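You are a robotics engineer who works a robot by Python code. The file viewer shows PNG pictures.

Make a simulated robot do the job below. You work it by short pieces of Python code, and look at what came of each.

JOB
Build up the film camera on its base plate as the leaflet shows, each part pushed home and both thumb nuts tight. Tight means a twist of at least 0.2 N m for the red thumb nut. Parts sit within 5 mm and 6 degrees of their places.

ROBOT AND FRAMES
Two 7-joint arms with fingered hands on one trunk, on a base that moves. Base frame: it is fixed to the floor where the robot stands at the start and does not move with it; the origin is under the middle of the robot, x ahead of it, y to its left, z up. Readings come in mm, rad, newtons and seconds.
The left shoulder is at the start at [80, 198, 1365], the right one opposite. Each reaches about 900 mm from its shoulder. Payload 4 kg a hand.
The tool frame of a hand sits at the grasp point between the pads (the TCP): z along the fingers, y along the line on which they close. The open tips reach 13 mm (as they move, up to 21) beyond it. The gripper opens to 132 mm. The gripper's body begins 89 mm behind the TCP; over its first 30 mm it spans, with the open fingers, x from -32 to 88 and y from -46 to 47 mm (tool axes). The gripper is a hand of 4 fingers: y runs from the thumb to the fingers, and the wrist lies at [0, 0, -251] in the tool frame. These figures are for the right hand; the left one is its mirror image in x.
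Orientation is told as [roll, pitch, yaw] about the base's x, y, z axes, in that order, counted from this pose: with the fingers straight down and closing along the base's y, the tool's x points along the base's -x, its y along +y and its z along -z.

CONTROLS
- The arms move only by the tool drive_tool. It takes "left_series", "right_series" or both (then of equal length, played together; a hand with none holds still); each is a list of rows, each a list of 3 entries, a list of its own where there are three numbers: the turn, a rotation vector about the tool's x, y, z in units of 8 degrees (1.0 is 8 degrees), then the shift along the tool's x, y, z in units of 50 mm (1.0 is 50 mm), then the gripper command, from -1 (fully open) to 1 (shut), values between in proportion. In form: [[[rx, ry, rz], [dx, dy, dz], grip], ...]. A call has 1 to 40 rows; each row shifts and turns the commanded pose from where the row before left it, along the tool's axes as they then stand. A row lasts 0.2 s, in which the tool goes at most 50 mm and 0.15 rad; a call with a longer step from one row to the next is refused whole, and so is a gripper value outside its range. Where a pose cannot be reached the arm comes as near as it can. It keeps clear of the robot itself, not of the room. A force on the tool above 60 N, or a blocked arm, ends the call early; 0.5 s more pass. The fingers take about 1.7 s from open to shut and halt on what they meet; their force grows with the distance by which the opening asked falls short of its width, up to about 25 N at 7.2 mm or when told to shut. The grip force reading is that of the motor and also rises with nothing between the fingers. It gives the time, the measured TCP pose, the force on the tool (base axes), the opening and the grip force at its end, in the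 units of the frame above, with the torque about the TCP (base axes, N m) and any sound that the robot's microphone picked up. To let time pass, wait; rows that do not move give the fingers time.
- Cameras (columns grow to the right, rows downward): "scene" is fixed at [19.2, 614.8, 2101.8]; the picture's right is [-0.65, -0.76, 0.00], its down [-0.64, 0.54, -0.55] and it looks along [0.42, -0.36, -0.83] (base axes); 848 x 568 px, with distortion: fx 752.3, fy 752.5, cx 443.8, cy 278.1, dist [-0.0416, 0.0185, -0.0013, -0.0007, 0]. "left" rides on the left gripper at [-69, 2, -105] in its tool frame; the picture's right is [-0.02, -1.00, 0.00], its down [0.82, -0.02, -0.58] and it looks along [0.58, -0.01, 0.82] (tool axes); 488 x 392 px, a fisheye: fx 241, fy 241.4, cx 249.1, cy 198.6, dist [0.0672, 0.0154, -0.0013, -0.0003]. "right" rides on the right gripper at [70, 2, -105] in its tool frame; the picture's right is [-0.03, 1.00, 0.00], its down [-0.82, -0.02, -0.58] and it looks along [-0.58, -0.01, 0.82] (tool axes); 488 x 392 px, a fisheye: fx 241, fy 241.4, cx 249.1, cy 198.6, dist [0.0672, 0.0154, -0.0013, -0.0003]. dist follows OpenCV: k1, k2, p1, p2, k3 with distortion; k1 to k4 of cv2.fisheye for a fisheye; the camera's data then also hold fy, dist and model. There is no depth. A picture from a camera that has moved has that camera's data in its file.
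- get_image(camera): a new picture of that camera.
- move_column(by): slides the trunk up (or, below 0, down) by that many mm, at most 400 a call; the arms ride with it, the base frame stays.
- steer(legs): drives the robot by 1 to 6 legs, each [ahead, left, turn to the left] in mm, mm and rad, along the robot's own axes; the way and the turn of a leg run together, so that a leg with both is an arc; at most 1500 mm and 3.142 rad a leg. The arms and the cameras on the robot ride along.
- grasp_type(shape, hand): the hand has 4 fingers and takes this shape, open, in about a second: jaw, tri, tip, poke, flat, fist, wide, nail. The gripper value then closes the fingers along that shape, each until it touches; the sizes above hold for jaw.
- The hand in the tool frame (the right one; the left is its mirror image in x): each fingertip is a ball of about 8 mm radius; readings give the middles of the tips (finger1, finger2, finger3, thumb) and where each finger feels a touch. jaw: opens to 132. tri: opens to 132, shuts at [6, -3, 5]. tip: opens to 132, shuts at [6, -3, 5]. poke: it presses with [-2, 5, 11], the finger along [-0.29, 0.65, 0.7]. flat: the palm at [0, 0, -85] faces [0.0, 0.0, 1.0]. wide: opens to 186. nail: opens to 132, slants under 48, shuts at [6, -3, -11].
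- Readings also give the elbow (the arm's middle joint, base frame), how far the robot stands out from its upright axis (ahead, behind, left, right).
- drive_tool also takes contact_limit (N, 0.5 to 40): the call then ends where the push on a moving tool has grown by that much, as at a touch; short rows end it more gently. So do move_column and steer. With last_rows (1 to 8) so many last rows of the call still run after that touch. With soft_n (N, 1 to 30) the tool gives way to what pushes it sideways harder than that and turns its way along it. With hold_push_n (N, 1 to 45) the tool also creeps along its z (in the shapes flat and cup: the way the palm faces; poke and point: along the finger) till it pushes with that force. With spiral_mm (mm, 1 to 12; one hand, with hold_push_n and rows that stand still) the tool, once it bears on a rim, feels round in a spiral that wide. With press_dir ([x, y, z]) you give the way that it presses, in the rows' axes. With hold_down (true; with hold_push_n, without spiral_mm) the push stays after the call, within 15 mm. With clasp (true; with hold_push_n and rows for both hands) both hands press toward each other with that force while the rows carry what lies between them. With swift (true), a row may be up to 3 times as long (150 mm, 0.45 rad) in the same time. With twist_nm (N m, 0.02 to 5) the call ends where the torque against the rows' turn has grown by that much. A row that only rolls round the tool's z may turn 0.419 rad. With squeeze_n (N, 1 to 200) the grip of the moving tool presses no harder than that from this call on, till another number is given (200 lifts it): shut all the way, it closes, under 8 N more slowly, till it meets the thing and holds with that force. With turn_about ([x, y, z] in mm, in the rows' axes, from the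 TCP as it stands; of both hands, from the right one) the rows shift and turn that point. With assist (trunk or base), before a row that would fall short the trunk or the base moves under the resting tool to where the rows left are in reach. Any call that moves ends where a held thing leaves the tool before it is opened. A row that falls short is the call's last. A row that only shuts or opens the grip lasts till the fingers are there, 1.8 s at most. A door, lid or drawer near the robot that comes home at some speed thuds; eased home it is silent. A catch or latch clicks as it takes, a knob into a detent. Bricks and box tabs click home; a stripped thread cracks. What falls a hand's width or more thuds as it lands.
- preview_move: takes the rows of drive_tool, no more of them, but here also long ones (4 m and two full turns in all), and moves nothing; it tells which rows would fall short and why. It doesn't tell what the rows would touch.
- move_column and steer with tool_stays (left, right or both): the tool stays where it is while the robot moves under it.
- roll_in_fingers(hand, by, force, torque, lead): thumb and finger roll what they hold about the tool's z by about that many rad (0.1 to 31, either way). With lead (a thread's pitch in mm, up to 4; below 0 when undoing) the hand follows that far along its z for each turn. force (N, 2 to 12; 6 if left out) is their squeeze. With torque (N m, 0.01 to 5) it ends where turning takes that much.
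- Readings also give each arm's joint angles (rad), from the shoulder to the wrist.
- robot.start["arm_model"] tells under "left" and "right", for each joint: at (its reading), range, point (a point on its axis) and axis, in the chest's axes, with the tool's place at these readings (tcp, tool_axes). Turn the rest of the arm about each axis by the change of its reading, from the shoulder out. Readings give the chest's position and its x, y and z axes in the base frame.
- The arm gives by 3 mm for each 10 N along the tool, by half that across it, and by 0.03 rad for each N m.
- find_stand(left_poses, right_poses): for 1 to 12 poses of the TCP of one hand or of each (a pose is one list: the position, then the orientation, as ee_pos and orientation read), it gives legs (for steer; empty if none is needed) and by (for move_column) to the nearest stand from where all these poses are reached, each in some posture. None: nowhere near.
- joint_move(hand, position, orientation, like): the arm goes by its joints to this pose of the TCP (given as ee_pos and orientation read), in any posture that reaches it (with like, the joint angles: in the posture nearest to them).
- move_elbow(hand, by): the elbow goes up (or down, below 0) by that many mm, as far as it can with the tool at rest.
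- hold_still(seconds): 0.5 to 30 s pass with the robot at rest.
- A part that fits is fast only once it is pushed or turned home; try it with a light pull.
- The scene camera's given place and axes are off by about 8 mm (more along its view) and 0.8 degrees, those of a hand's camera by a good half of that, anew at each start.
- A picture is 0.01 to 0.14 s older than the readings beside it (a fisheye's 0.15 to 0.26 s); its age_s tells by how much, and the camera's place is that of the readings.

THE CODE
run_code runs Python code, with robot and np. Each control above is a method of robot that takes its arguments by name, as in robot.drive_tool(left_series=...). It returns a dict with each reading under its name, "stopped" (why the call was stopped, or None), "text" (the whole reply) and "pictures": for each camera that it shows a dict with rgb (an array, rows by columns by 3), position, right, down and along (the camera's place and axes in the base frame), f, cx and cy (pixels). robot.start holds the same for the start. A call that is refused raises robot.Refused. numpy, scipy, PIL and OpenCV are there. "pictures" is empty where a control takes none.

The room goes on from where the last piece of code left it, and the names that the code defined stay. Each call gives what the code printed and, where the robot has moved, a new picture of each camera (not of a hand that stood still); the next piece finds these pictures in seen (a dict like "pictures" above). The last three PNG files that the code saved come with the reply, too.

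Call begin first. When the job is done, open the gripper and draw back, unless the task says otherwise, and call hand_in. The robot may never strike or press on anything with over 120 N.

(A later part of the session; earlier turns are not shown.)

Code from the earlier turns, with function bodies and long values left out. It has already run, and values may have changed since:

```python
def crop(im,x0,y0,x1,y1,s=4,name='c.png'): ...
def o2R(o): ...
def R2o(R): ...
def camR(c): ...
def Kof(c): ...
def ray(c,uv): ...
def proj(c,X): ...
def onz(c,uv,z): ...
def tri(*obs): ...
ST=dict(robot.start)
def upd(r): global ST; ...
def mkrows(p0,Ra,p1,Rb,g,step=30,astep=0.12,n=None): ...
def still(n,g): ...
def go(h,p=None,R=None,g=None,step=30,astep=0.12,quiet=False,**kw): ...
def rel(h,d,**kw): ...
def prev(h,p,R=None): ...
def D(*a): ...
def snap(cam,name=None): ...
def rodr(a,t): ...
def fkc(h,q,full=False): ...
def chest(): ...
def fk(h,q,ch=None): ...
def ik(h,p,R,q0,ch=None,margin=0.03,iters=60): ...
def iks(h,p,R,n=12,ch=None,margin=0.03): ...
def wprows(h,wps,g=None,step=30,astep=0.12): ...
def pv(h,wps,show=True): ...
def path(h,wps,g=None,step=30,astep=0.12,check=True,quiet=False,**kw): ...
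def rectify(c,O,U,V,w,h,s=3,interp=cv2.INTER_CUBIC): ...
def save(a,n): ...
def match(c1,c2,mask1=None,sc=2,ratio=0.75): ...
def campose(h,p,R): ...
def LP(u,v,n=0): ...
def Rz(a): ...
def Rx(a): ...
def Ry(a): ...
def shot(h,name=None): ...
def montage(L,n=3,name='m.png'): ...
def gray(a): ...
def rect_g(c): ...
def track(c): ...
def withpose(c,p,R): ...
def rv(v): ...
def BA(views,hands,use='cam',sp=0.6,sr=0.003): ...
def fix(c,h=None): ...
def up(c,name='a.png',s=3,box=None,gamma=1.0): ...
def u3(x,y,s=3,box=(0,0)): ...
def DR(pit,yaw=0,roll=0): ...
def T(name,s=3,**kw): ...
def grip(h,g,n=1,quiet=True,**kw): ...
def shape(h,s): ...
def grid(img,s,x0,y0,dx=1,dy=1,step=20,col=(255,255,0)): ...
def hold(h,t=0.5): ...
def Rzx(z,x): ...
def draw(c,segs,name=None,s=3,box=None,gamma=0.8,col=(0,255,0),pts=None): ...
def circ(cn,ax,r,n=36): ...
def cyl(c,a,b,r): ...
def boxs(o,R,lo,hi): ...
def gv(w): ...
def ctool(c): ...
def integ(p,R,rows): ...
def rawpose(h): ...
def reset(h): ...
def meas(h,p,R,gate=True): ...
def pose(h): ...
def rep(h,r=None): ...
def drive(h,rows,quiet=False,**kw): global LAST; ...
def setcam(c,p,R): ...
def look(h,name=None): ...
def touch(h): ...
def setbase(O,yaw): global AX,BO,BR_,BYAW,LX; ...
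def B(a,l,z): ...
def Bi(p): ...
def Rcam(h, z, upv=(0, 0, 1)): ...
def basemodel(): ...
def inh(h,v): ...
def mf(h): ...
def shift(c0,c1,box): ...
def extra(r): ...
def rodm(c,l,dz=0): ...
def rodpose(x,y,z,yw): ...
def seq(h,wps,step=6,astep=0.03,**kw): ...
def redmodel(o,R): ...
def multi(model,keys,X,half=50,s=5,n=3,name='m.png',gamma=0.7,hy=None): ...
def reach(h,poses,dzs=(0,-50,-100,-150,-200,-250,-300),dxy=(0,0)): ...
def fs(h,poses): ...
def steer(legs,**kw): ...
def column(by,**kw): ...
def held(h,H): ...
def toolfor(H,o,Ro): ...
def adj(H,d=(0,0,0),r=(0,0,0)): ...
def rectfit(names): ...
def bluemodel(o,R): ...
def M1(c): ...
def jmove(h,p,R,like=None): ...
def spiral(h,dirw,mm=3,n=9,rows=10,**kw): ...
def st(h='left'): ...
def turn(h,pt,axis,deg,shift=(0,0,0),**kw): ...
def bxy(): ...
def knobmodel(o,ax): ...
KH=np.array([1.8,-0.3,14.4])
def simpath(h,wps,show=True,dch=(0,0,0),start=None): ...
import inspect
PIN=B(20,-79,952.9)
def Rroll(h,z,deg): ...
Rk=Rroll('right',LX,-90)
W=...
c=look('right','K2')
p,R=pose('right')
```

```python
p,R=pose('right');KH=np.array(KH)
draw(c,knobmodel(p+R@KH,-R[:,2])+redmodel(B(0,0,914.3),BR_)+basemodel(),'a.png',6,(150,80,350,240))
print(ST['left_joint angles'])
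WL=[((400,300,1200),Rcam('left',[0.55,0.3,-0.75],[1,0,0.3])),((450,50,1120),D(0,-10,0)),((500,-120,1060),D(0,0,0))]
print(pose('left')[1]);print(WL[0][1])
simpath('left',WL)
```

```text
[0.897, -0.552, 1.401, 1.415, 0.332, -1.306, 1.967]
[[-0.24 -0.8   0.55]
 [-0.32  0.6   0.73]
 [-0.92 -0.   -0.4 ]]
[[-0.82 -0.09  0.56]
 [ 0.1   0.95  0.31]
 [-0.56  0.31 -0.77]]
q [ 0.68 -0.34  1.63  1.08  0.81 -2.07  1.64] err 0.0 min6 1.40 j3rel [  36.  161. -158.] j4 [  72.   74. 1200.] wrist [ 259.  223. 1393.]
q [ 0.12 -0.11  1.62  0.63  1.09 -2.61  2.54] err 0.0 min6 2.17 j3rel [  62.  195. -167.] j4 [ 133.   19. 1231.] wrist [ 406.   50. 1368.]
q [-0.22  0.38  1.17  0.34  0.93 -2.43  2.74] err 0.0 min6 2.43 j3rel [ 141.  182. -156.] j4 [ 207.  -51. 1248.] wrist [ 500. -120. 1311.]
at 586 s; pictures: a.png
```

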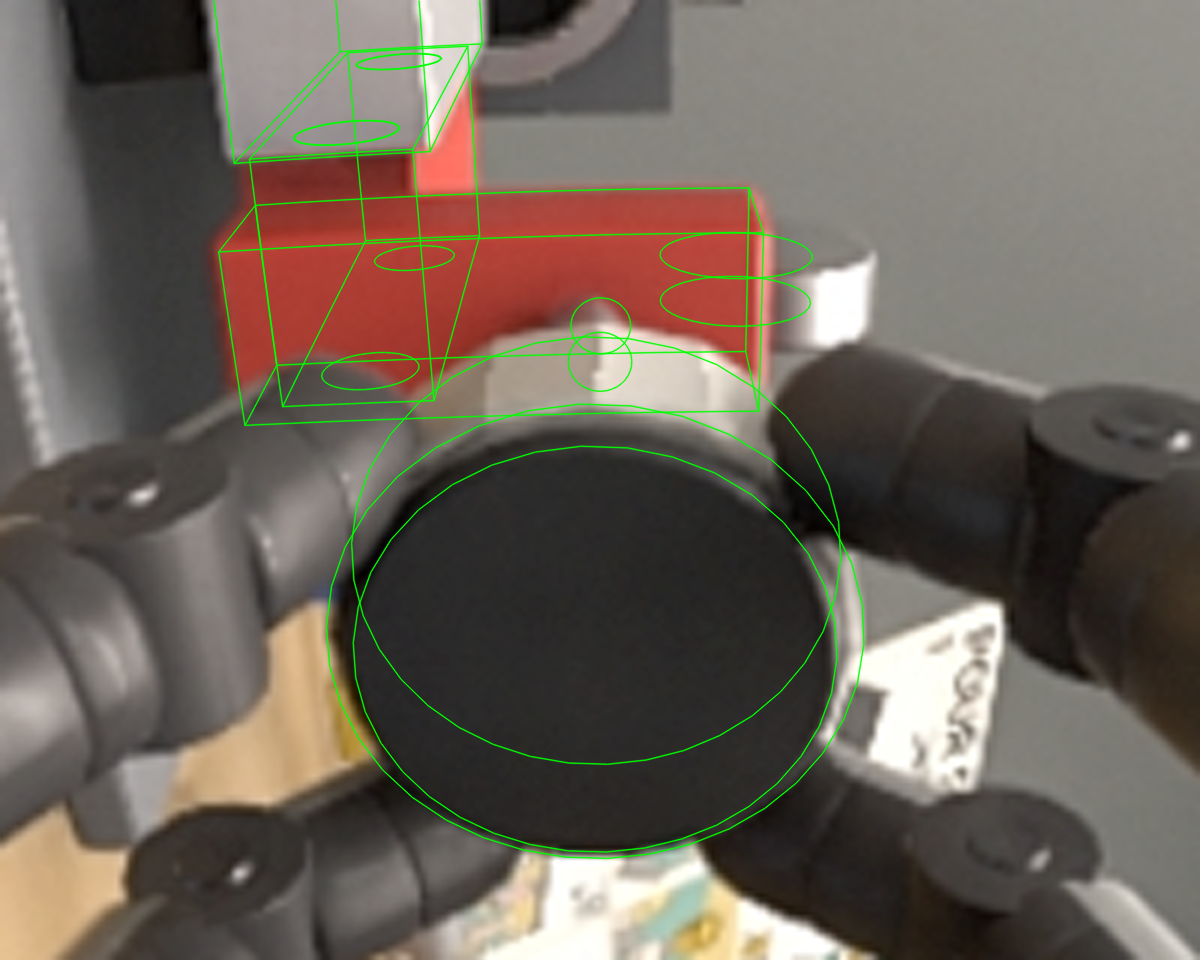

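```python
WL=[((400,300,1190),Rcam('left',[0.55,0.3,-0.75],[1,0,0.3])),((450,50,1110),D(0,-10,-10)),((510,-175,1050),D(0,0,-10))]
simpath('left',WL)
path('left',WL,step=40)
cl=look('left','K3')
p,R=pose('right')
draw(cl,knobmodel(p+R@KH,-R[:,2])+redmodel(B(0,0,914.3),BR_)+basemodel(),'a.png',3)
up(cl,'b.png',3)
```

```text
q [ 0.68 -0.37  1.63  1.09  0.79 -2.03  1.62] err 0.0 min6 1.39 j3rel [  32.  158. -156.] j4 [  68.   70. 1196.] wrist [ 259.  223. 1383.]
q [ 0.14 -0.12  1.62  0.63  1.09 -2.56  2.32] err 0.0 min6 2.13 j3rel [  60.  194. -167.] j4 [ 131.   21. 1228.] wrist [ 407.   58. 1358.]
q [-0.32  0.52  1.02  0.3   0.86 -2.32  2.58] err 0.0 min6 2.32 j3rel [ 160.  170. -145.] j4 [ 222.  -78. 1256.] wrist [ 510. -175. 1301.]
left t 590.9 p [ 509.6 -177.  1052.8] z [0.0, 0.002, -1.0] x [-0.985, 0.175, -0.0] F [ 0.5 -0.6 -0.1] T [ 0.   -0.01 -0.03] open 130.6 gf 0.0 stop None
at 591 s; pictures: scene, left, a.png, b.png
```

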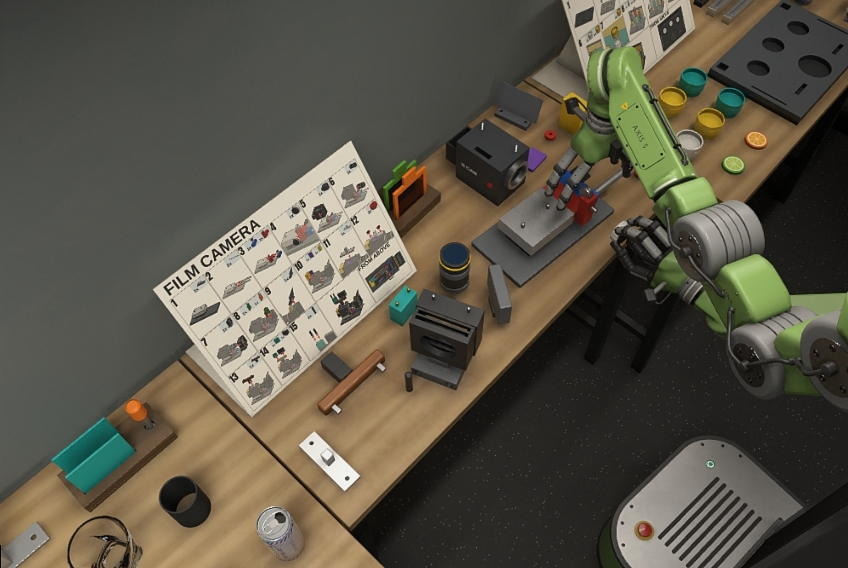

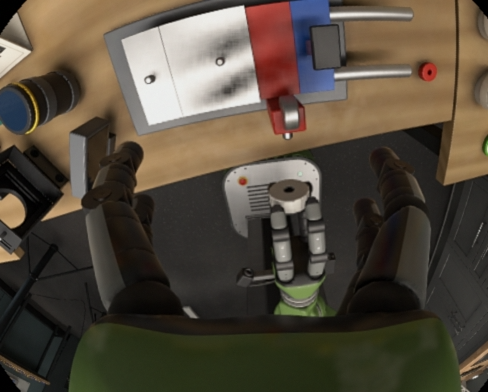

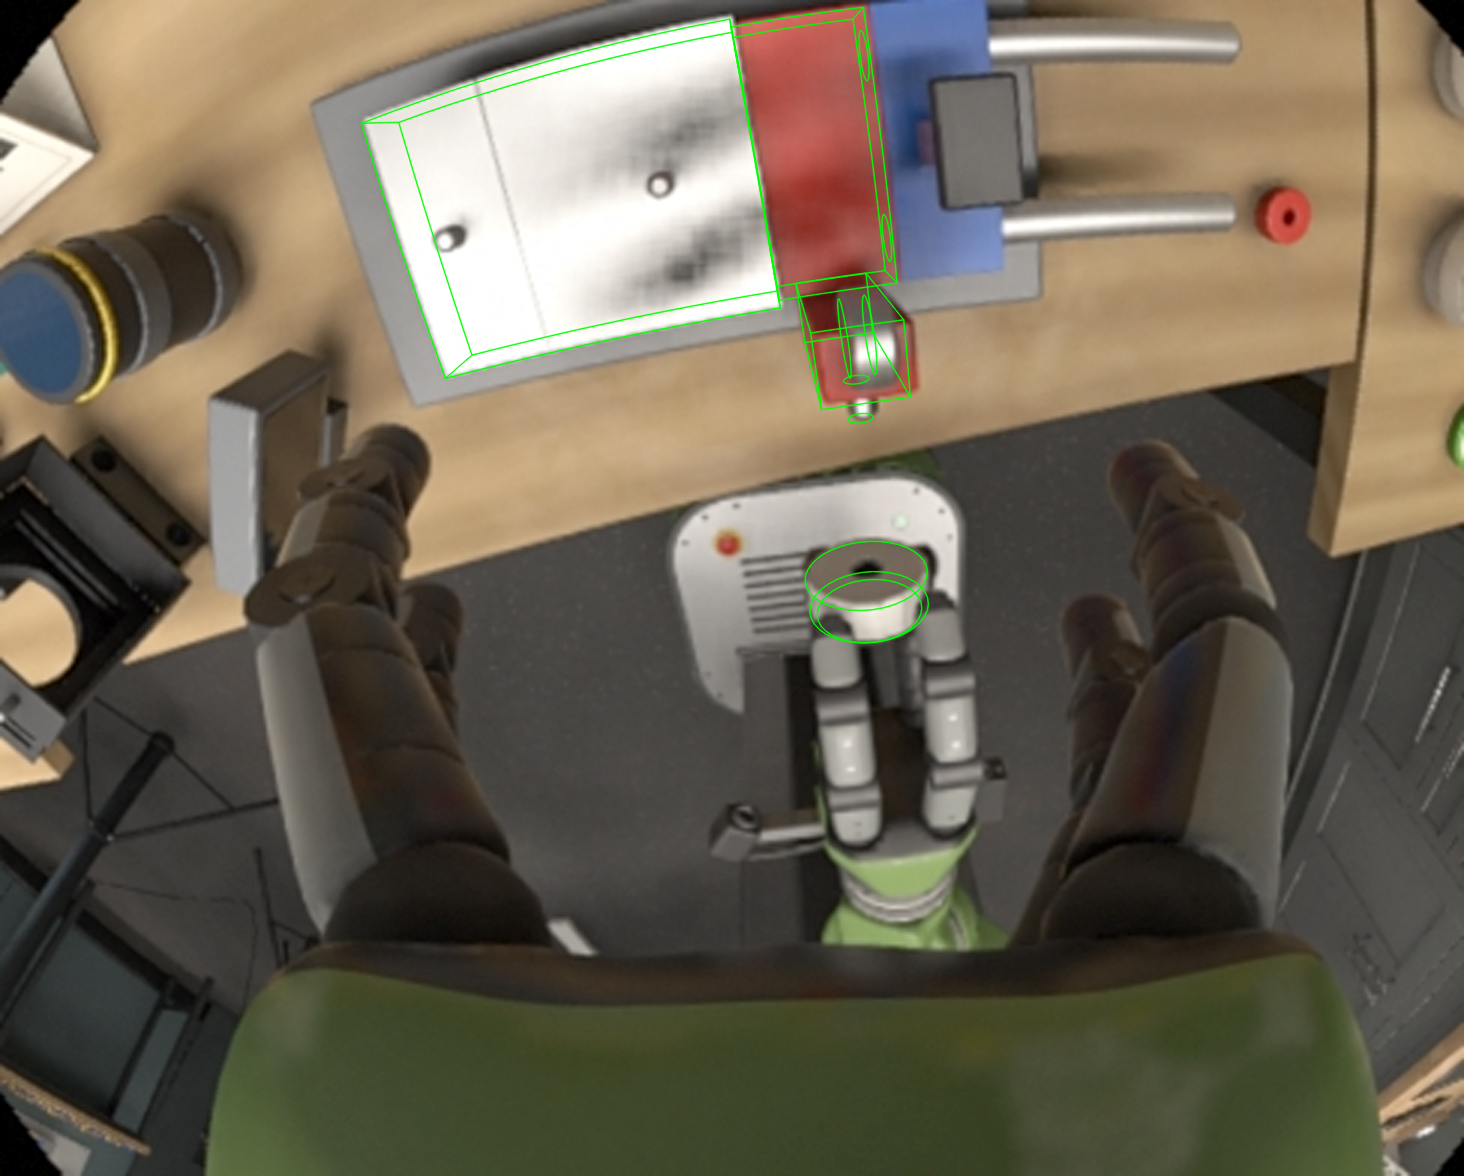

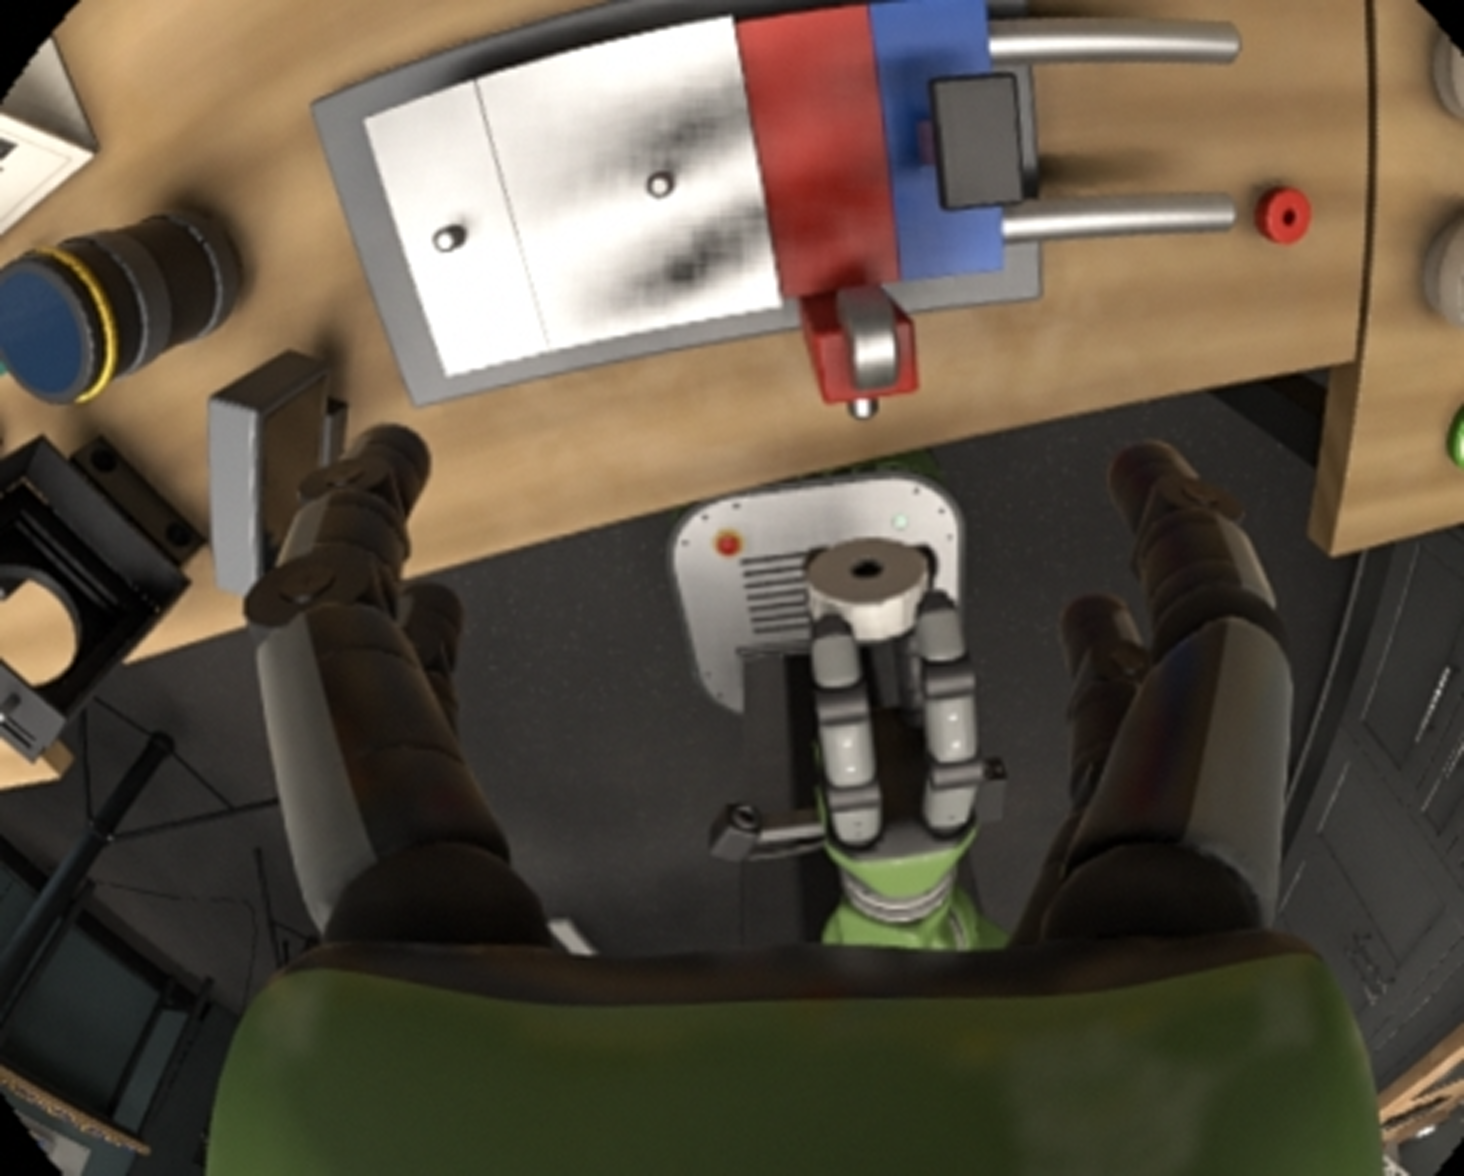

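```python
KH=np.array([1.9,-0.2,15.3])
go('right',PIN-LX*5-Rk@KH,Rk,step=15)
c=look('right');cl=look('left','K4')
p,R=pose('right');print(Bi(p+R@KH))
M=knobmodel(p+R@KH,-R[:,2])+redmodel(B(0,0,914.3),BR_)
multi(M,[c,cl],PIN,half=45,s=8,n=2)
multi([],[c,cl],PIN,half=45,s=8,n=2,name='b.png')
```

```text
right t 593.4 p [ 476.4 -208.4  952.8] z [1.0, 0.022, 0.002] x [-0.022, 1.0, 0.004] F [ 0.5  0.5 -0.6] T [ 0.   -0.01 -0.02] open 28.6 gf 16.0 stop None
[ 19.5  -84.16 952.48]
at 594 s; pictures: scene, right, m.png, b.png
```

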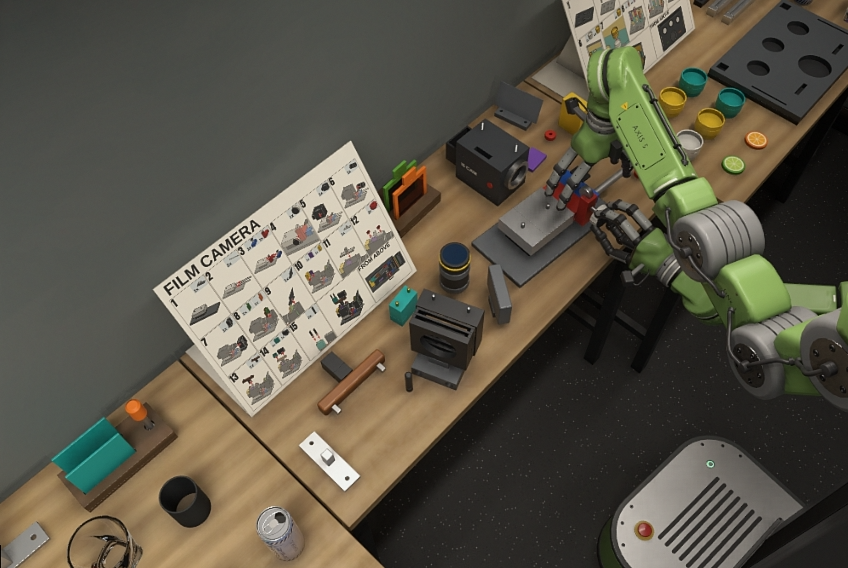

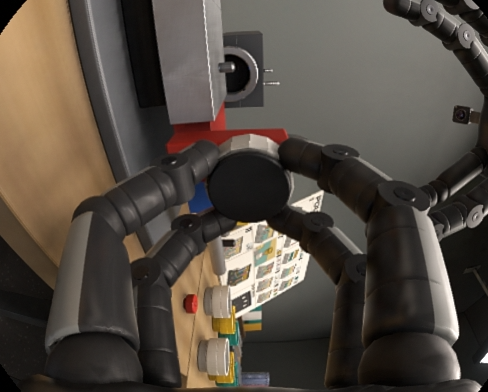

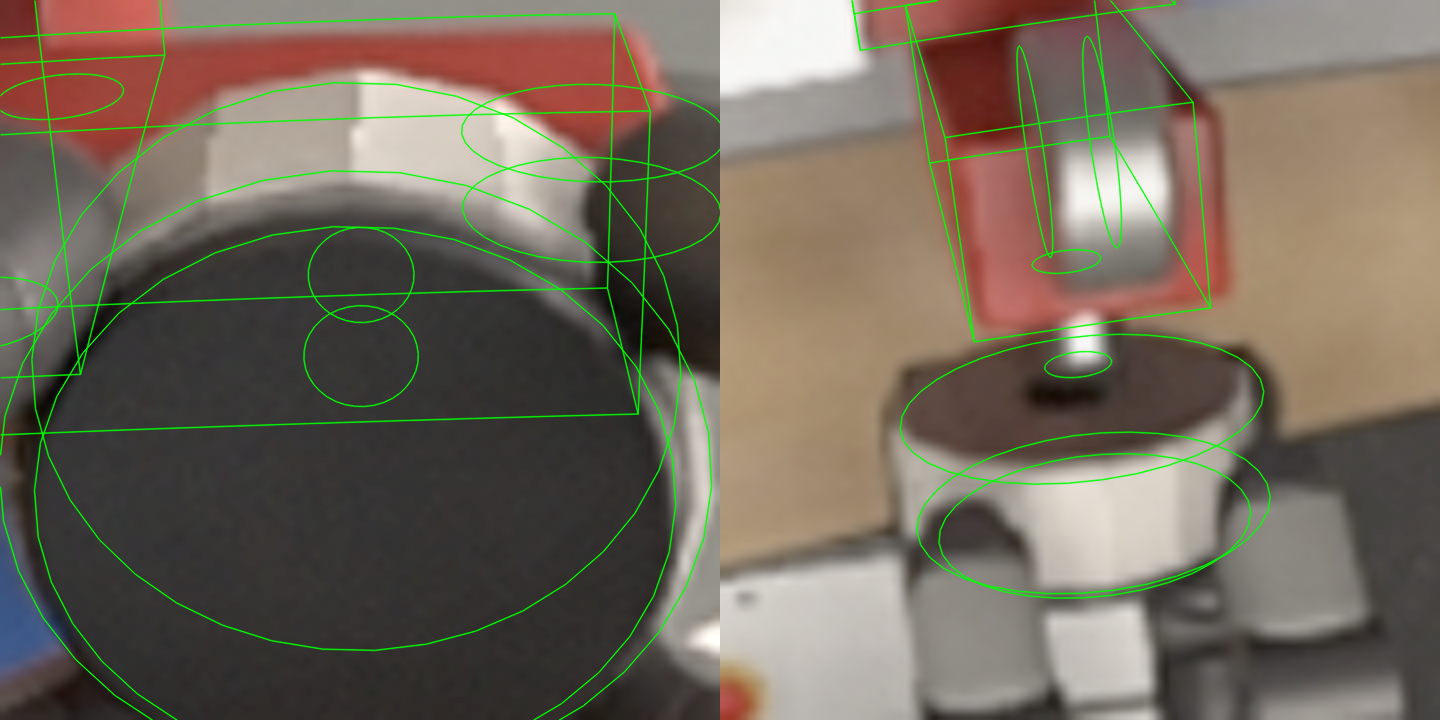

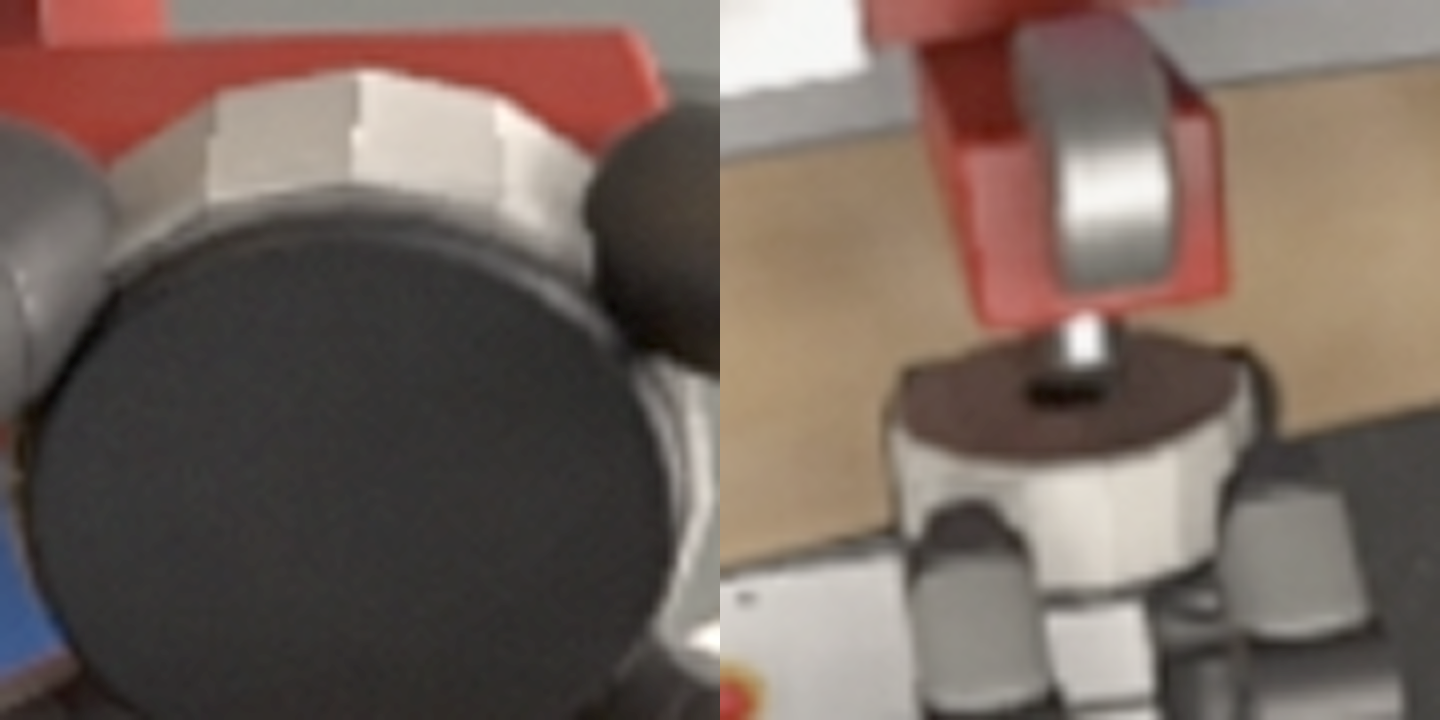

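```python
rel('right',AX*2.4+[0,0,0.2])
c=look('right');cl=look('left')
a1=draw(cl,[],None,8,tuple(np.r_[np.round(proj(cl,PIN)).astype(int)-45,np.round(proj(cl,PIN)).astype(int)+45]))
rel('right',LX*20,step=3,contact_limit=6)
mf('right');p,R=pose('right');print(Bi(p+R@KH))
c=look('right');cl=look('left')
a2=draw(cl,[],None,8,tuple(np.r_[np.round(proj(cl,PIN)).astype(int)-45,np.round(proj(cl,PIN)).astype(int)+45]))
montage([a1,a2],2,'m.png')
```

```text
right t 595.1 p [ 476.4 -210.9  952.8] z [1.0, 0.023, 0.002] x [-0.023, 1.0, 0.006] F [-0.4 -0.5 -0.7] T [0.01 0.02 0.01] open 28.6 gf 15.9 stop None
   >> heard: snap
right t 598.0 p [ 495.3 -210.4  952.8] z [1.0, 0.023, 0.002] x [-0.023, 1.0, 0.007] F [-6.2 -0.1 -0.8] T [-0.04  0.08  0.  ] open 28.2 gf 15.8 stop None
meanF [-6.17 -0.25 -0.52] T [ 0.01  0.12 -0.02] B [ 23.6 -80.5 952.8]
[ 21.63 -65.16 952.64]
at 600 s; pictures: scene, right, m.png
```

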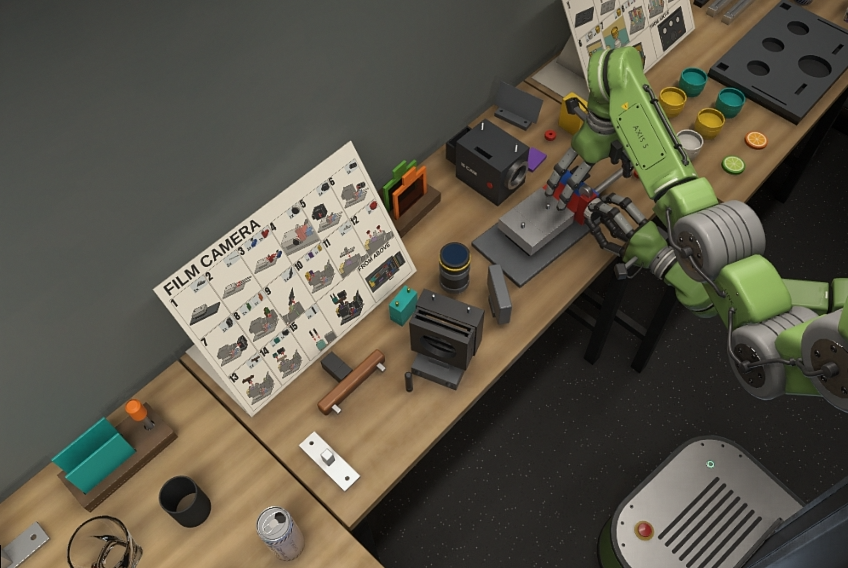

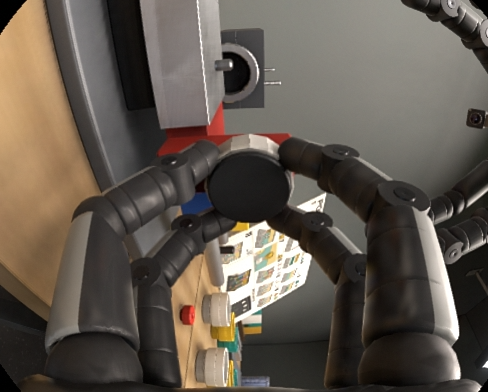

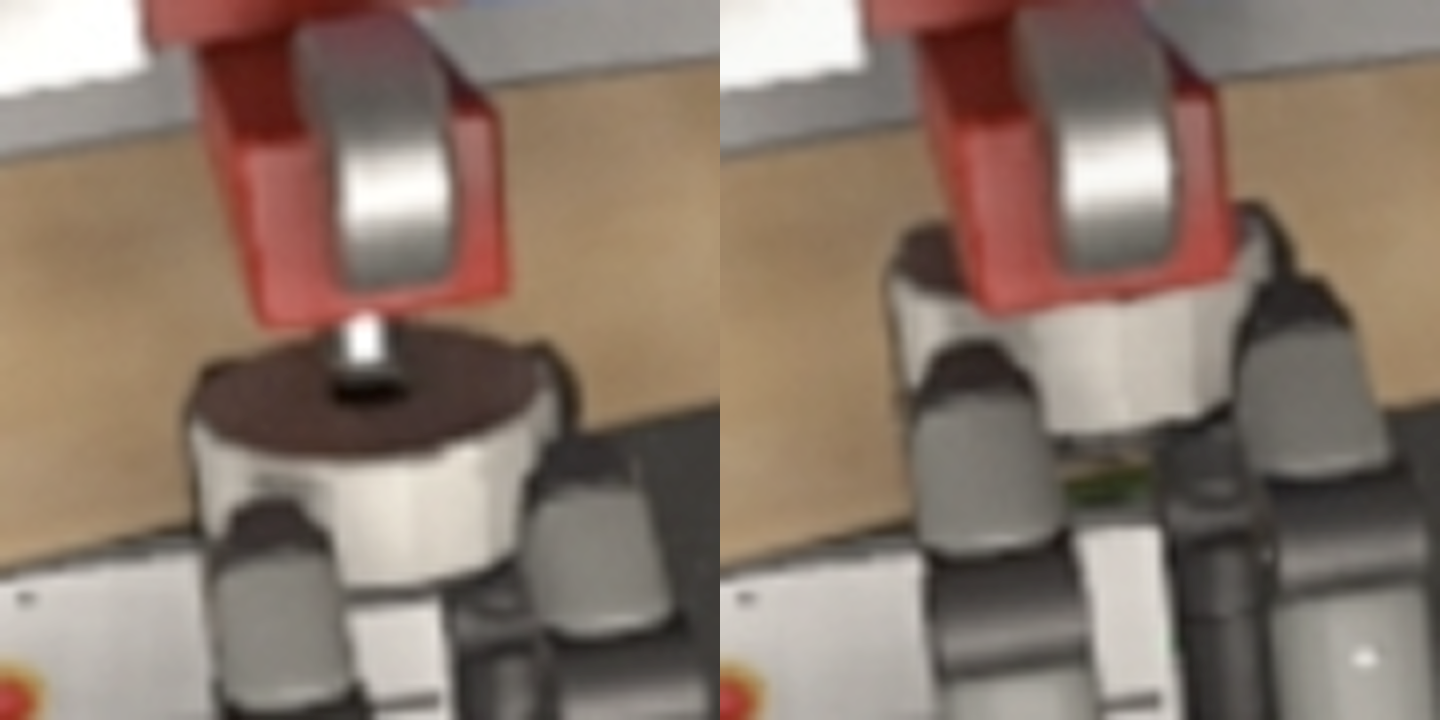

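```python
rel('right',-LX*3.5,step=2,contact_limit=9)
mf('right')
rel('right',LX*1.5,step=2)
grip('right',gv(70),squeeze_n=200);grip('right',gv(70),2)
rel('right',-LX*60,step=15)
c=look('right','K5');cl=look('left','K6')
M=knobmodel(B(21,-66,952.9),-LX)+redmodel(B(1,0,914.3),BR_)
multi(M,[c,cl],PIN,half=70,s=5,n=2)
```

```text
right t 600.5 p [ 492.5 -210.5  952.6] z [1.0, 0.023, 0.0] x [-0.023, 1.0, 0.007] F [ 1.7 -0.5 -2.7] T [0.01 0.09 0.  ] open 28.1 gf 16.0 stop None
meanF [ 0.35  0.23 -2.86] T [0.01 0.13 0.05] B [ 23.7 -83.3 952.6]
right t 601.7 p [ 493.5 -210.5  952.6] z [1.0, 0.023, 0.0] x [-0.023, 1.0, 0.007] F [-1.4  0.1 -2. ] T [0.03 0.12 0.02] open 28.4 gf 16.4 stop None
right t 605.2 p [ 434.6 -211.4  952.8] z [1.0, 0.023, 0.002] x [-0.023, 1.0, 0.006] F [ 0.2  0.3 -1.3] T [ 0.   -0.01  0.  ] open 69.5 gf 0.0 stop None
at 606 s; pictures: scene, right, m.png
```

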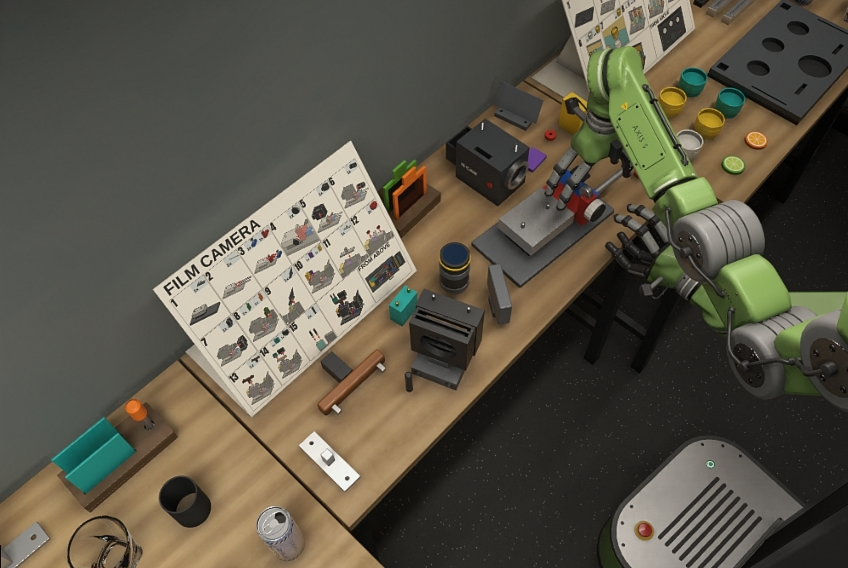

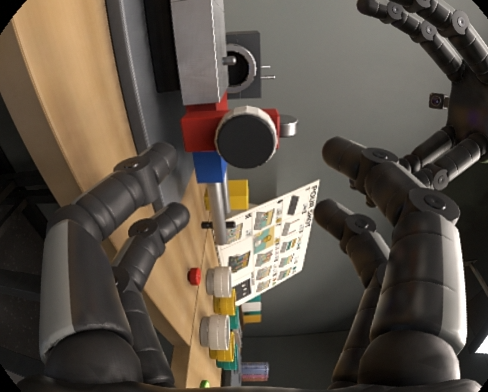

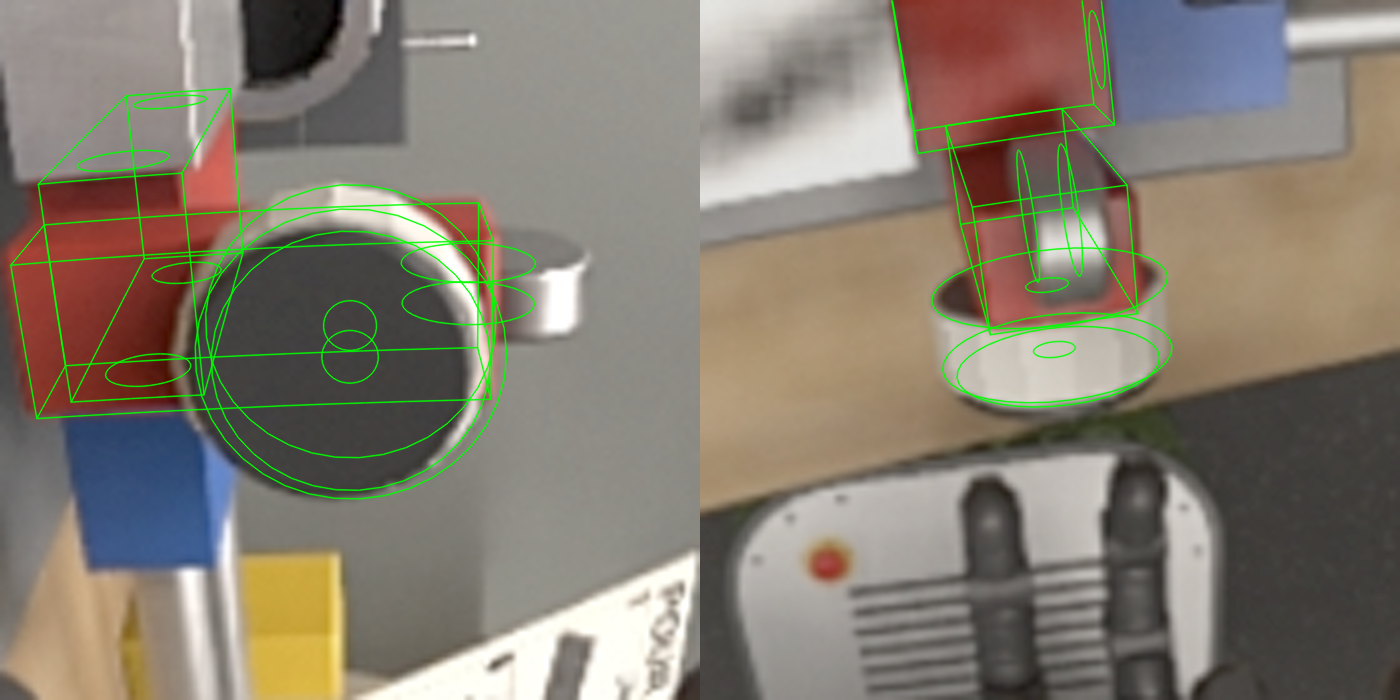

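```python
go('left',(450,-160,1030),D(0,0,-10),step=30)
cl=look('left','K7')
M=knobmodel(B(21,-66,951.7),-LX)+redmodel(B(1,0,914.3),BR_)[:24]
multi(M,[c,cl],B(21,-72,952),half=40,s=9,n=2)
multi([],[c,cl],B(21,-72,952),half=40,s=9,n=2,name='b.png')
```

```text
left t 607.3 p [ 450.1 -159.9 1030.1] z [0.001, -0.001, -1.0] x [-0.985, 0.174, -0.001] F [ 0.8 -0.3  0.2] T [-0.03  0.    0.02] open 130.6 gf 0.1 stop None
at 608 s; pictures: scene, left, m.png, b.png
```

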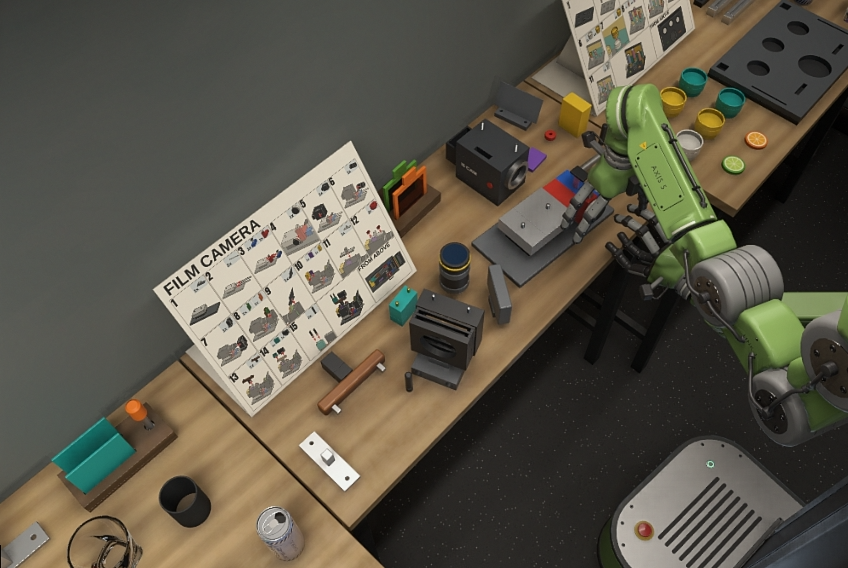

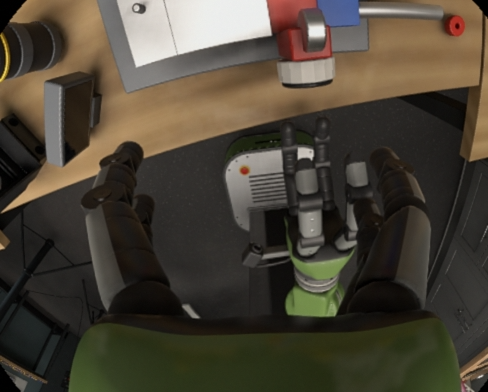

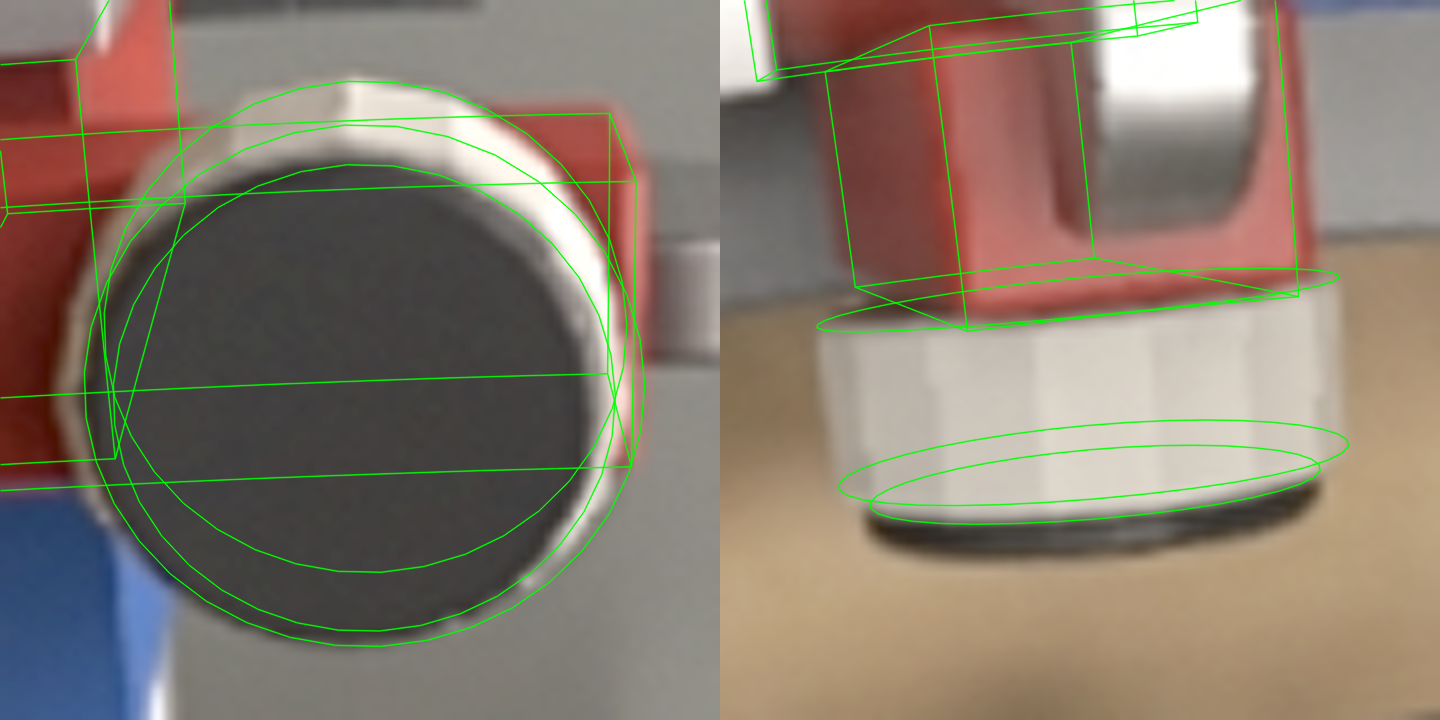

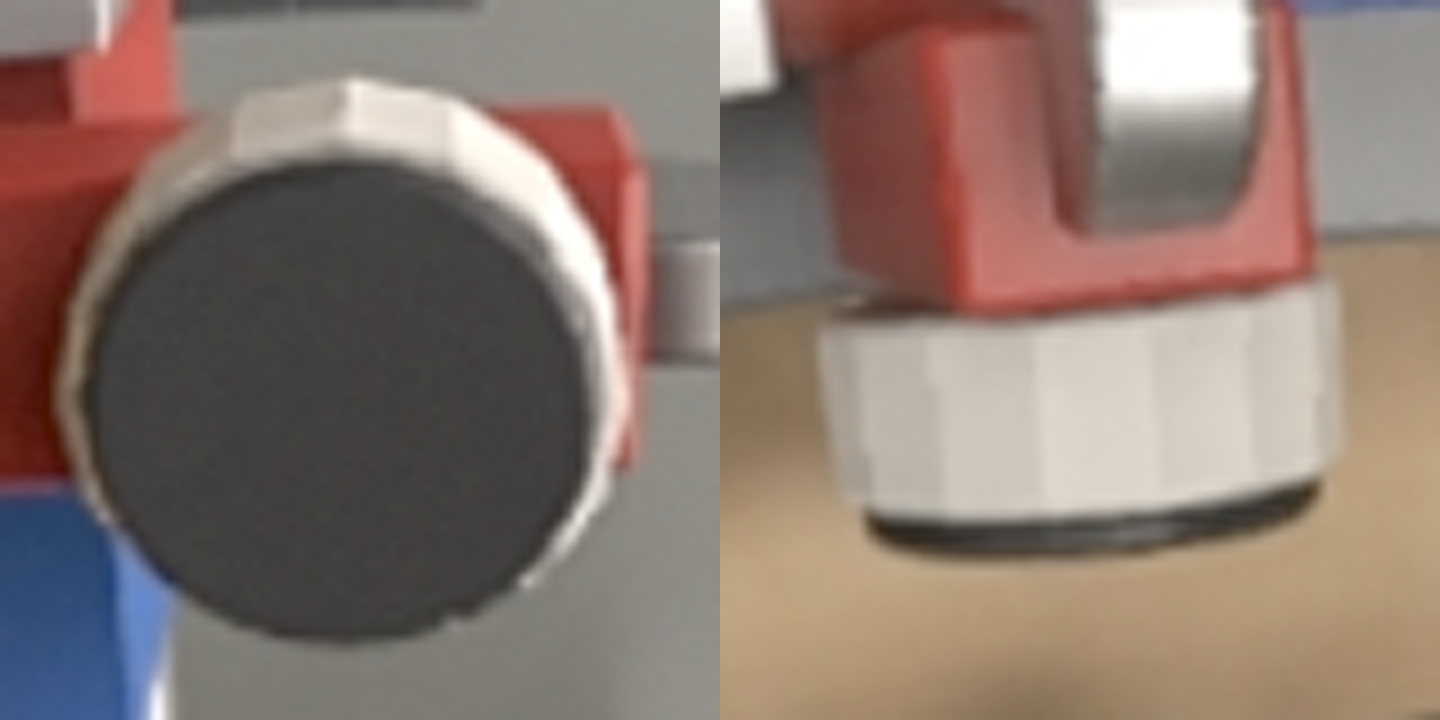

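```python
path('left',[((450,-100,1080),D(0,0,-10)),((440,60,1120),D(0,-10,-10)),((400,250,1180),Rcam('left',[0.55,0.3,-0.75],[1,0,0.3]))],step=45)
W2=[(PIN-LX*85,Rk),((425,-230,1000),Rroll('right',[0.95,0,-0.3],-90)),((440,-250,1030),Rroll('right',[0.6,0,-0.8],-90)),((440,-300,1050),D(0,0,-90)),((440,-310,1050),D(0,0,6))]
simpath('right',W2)
path('right',W2,g=-1,step=35,astep=0.14)
print(ST['right_joint angles'],ST['chest position'])
```

```text
left t 610.5 p [ 398.   254.2 1174.6] z [0.562, 0.307, -0.768] x [-0.822, 0.102, -0.561] F [-0.1 -0.3  0.4] T [-0.05 -0.02  0.03] open 130.6 gf 0.1 stop None
q [-0.79 -0.55  0.66  1.24 -1.56 -0.92  2.13] err 0.0 min6 0.87 j3rel [  14. -260. -143.] j4 [ -45. -416. 1056.] wrist [ 160. -213.  953.]
q [-0.67 -0.84  1.12  1.33 -0.83 -0.87  1.38] err 0.0 min6 0.84 j3rel [ -21. -276. -112.] j4 [ -55. -420. 1099.] wrist [ 185. -230. 1076.]
q [-0.44 -0.73  1.63  1.02  0.21 -1.59  0.89] err 0.0 min6 0.95 j3rel [ -25. -245. -125.] j4 [  17. -375. 1161.] wrist [ 289. -250. 1231.]
q [-0.21  0.02  1.59  0.29  0.94 -2.44  1.14] err 0.0 min6 1.79 j3rel [  80. -198. -168.] j4 [ 145. -359. 1237.] wrist [ 440. -300. 1301.]
q [-0.18  0.04  1.34  0.64  1.19 -2.75 -0.31] err 0.0 min6 2.46 j3rel [  84. -197. -167.] j4 [ 155. -361. 1199.] wrist [ 440. -310. 1301.]
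right t 616.7 p [ 440.  -309.1 1050.5] z [-0.001, -0.003, -1.0] x [-0.995, -0.102, 0.002] F [ 0.2 -0.3  0.2] T [0.01 0.02 0.01] open 131.7 gf 0.1 stop None
[-0.19, 0.009, 1.422, 0.555, 1.091, -2.634, -0.4] [-96.2, -193.6, 1368.8]
at 617 s; pictures: scene, right, left
```

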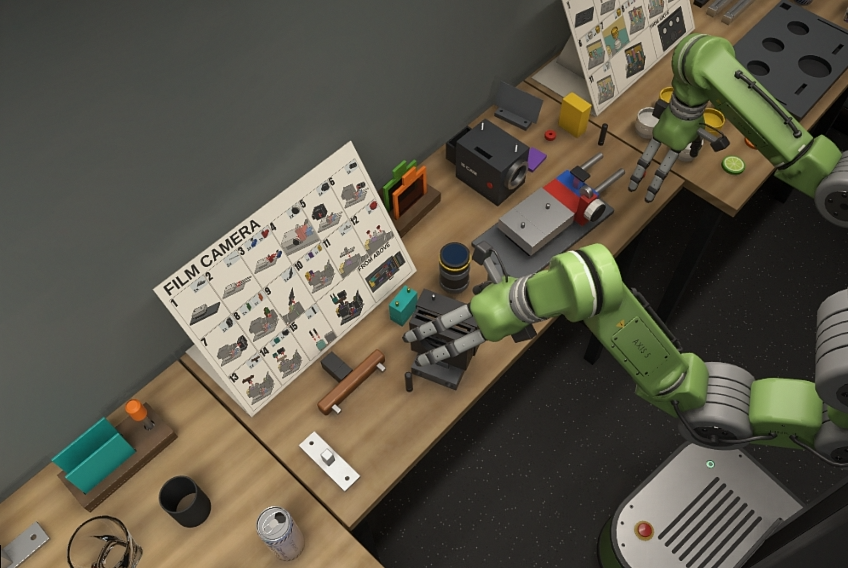

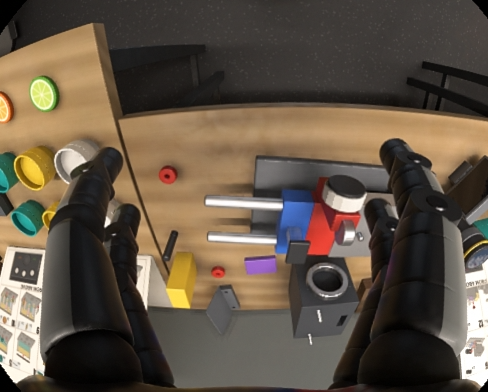

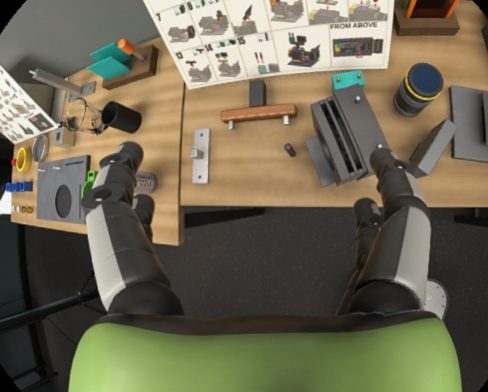

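```python
column(30)
steer([[215,135,0]])
go('right',(700,-165,1075),D(0,0,6),step=30)
c=look('right','CB1')
BODY0=np.array([(796.8,-112),(807,-201),(689,-213.6),(679.5,-124.8)])
up(c,'a.png',3,gamma=0.6)
```

```text
chest [-96.5, -193.3, 1396.8] stop None
left t 617.8 p [ 400.   253.7 1205.1] z [0.559, 0.307, -0.771] x [-0.824, 0.102, -0.557] F [0.  1.1 0.2] T [ 0.03  0.02 -0.02] open 130.6 gf 0.0 stop None
right t 617.8 p [ 441.4 -307.8 1080.4] z [-0.005, -0.001, -1.0] x [-0.995, -0.101, 0.005] F [ 0.3  0.5 -0.1] T [-0.02  0.    0.01] open 131.7 gf 0.0 stop None
base [113.5, -59.9, -0.008] chest [120.7, -59.1, 1395.7] stop None
left t 620.3 p [ 614.   389.8 1204.9] z [0.558, 0.306, -0.771] x [-0.824, 0.1, -0.557] F [-0.5  0.1  0.4] T [-0.02  0.02 -0.04] open 130.6 gf 0.1 stop None
right t 620.3 p [ 656.1 -172.6 1079.4] z [-0.006, -0.004, -1.0] x [-0.995, -0.103, 0.006] F [0.  0.1 0.5] T [-0.03  0.02 -0.01] open 131.7 gf 0.1 stop None
right t 621.8 p [ 700.6 -166.1 1075.1] z [0.003, -0.0, -1.0] x [-0.995, -0.104, -0.003] F [ 0.6  0.5 -0.4] T [0.02 0.   0.01] open 131.7 gf 0.1 stop None
at 622 s; pictures: scene, right, left, a.png
```

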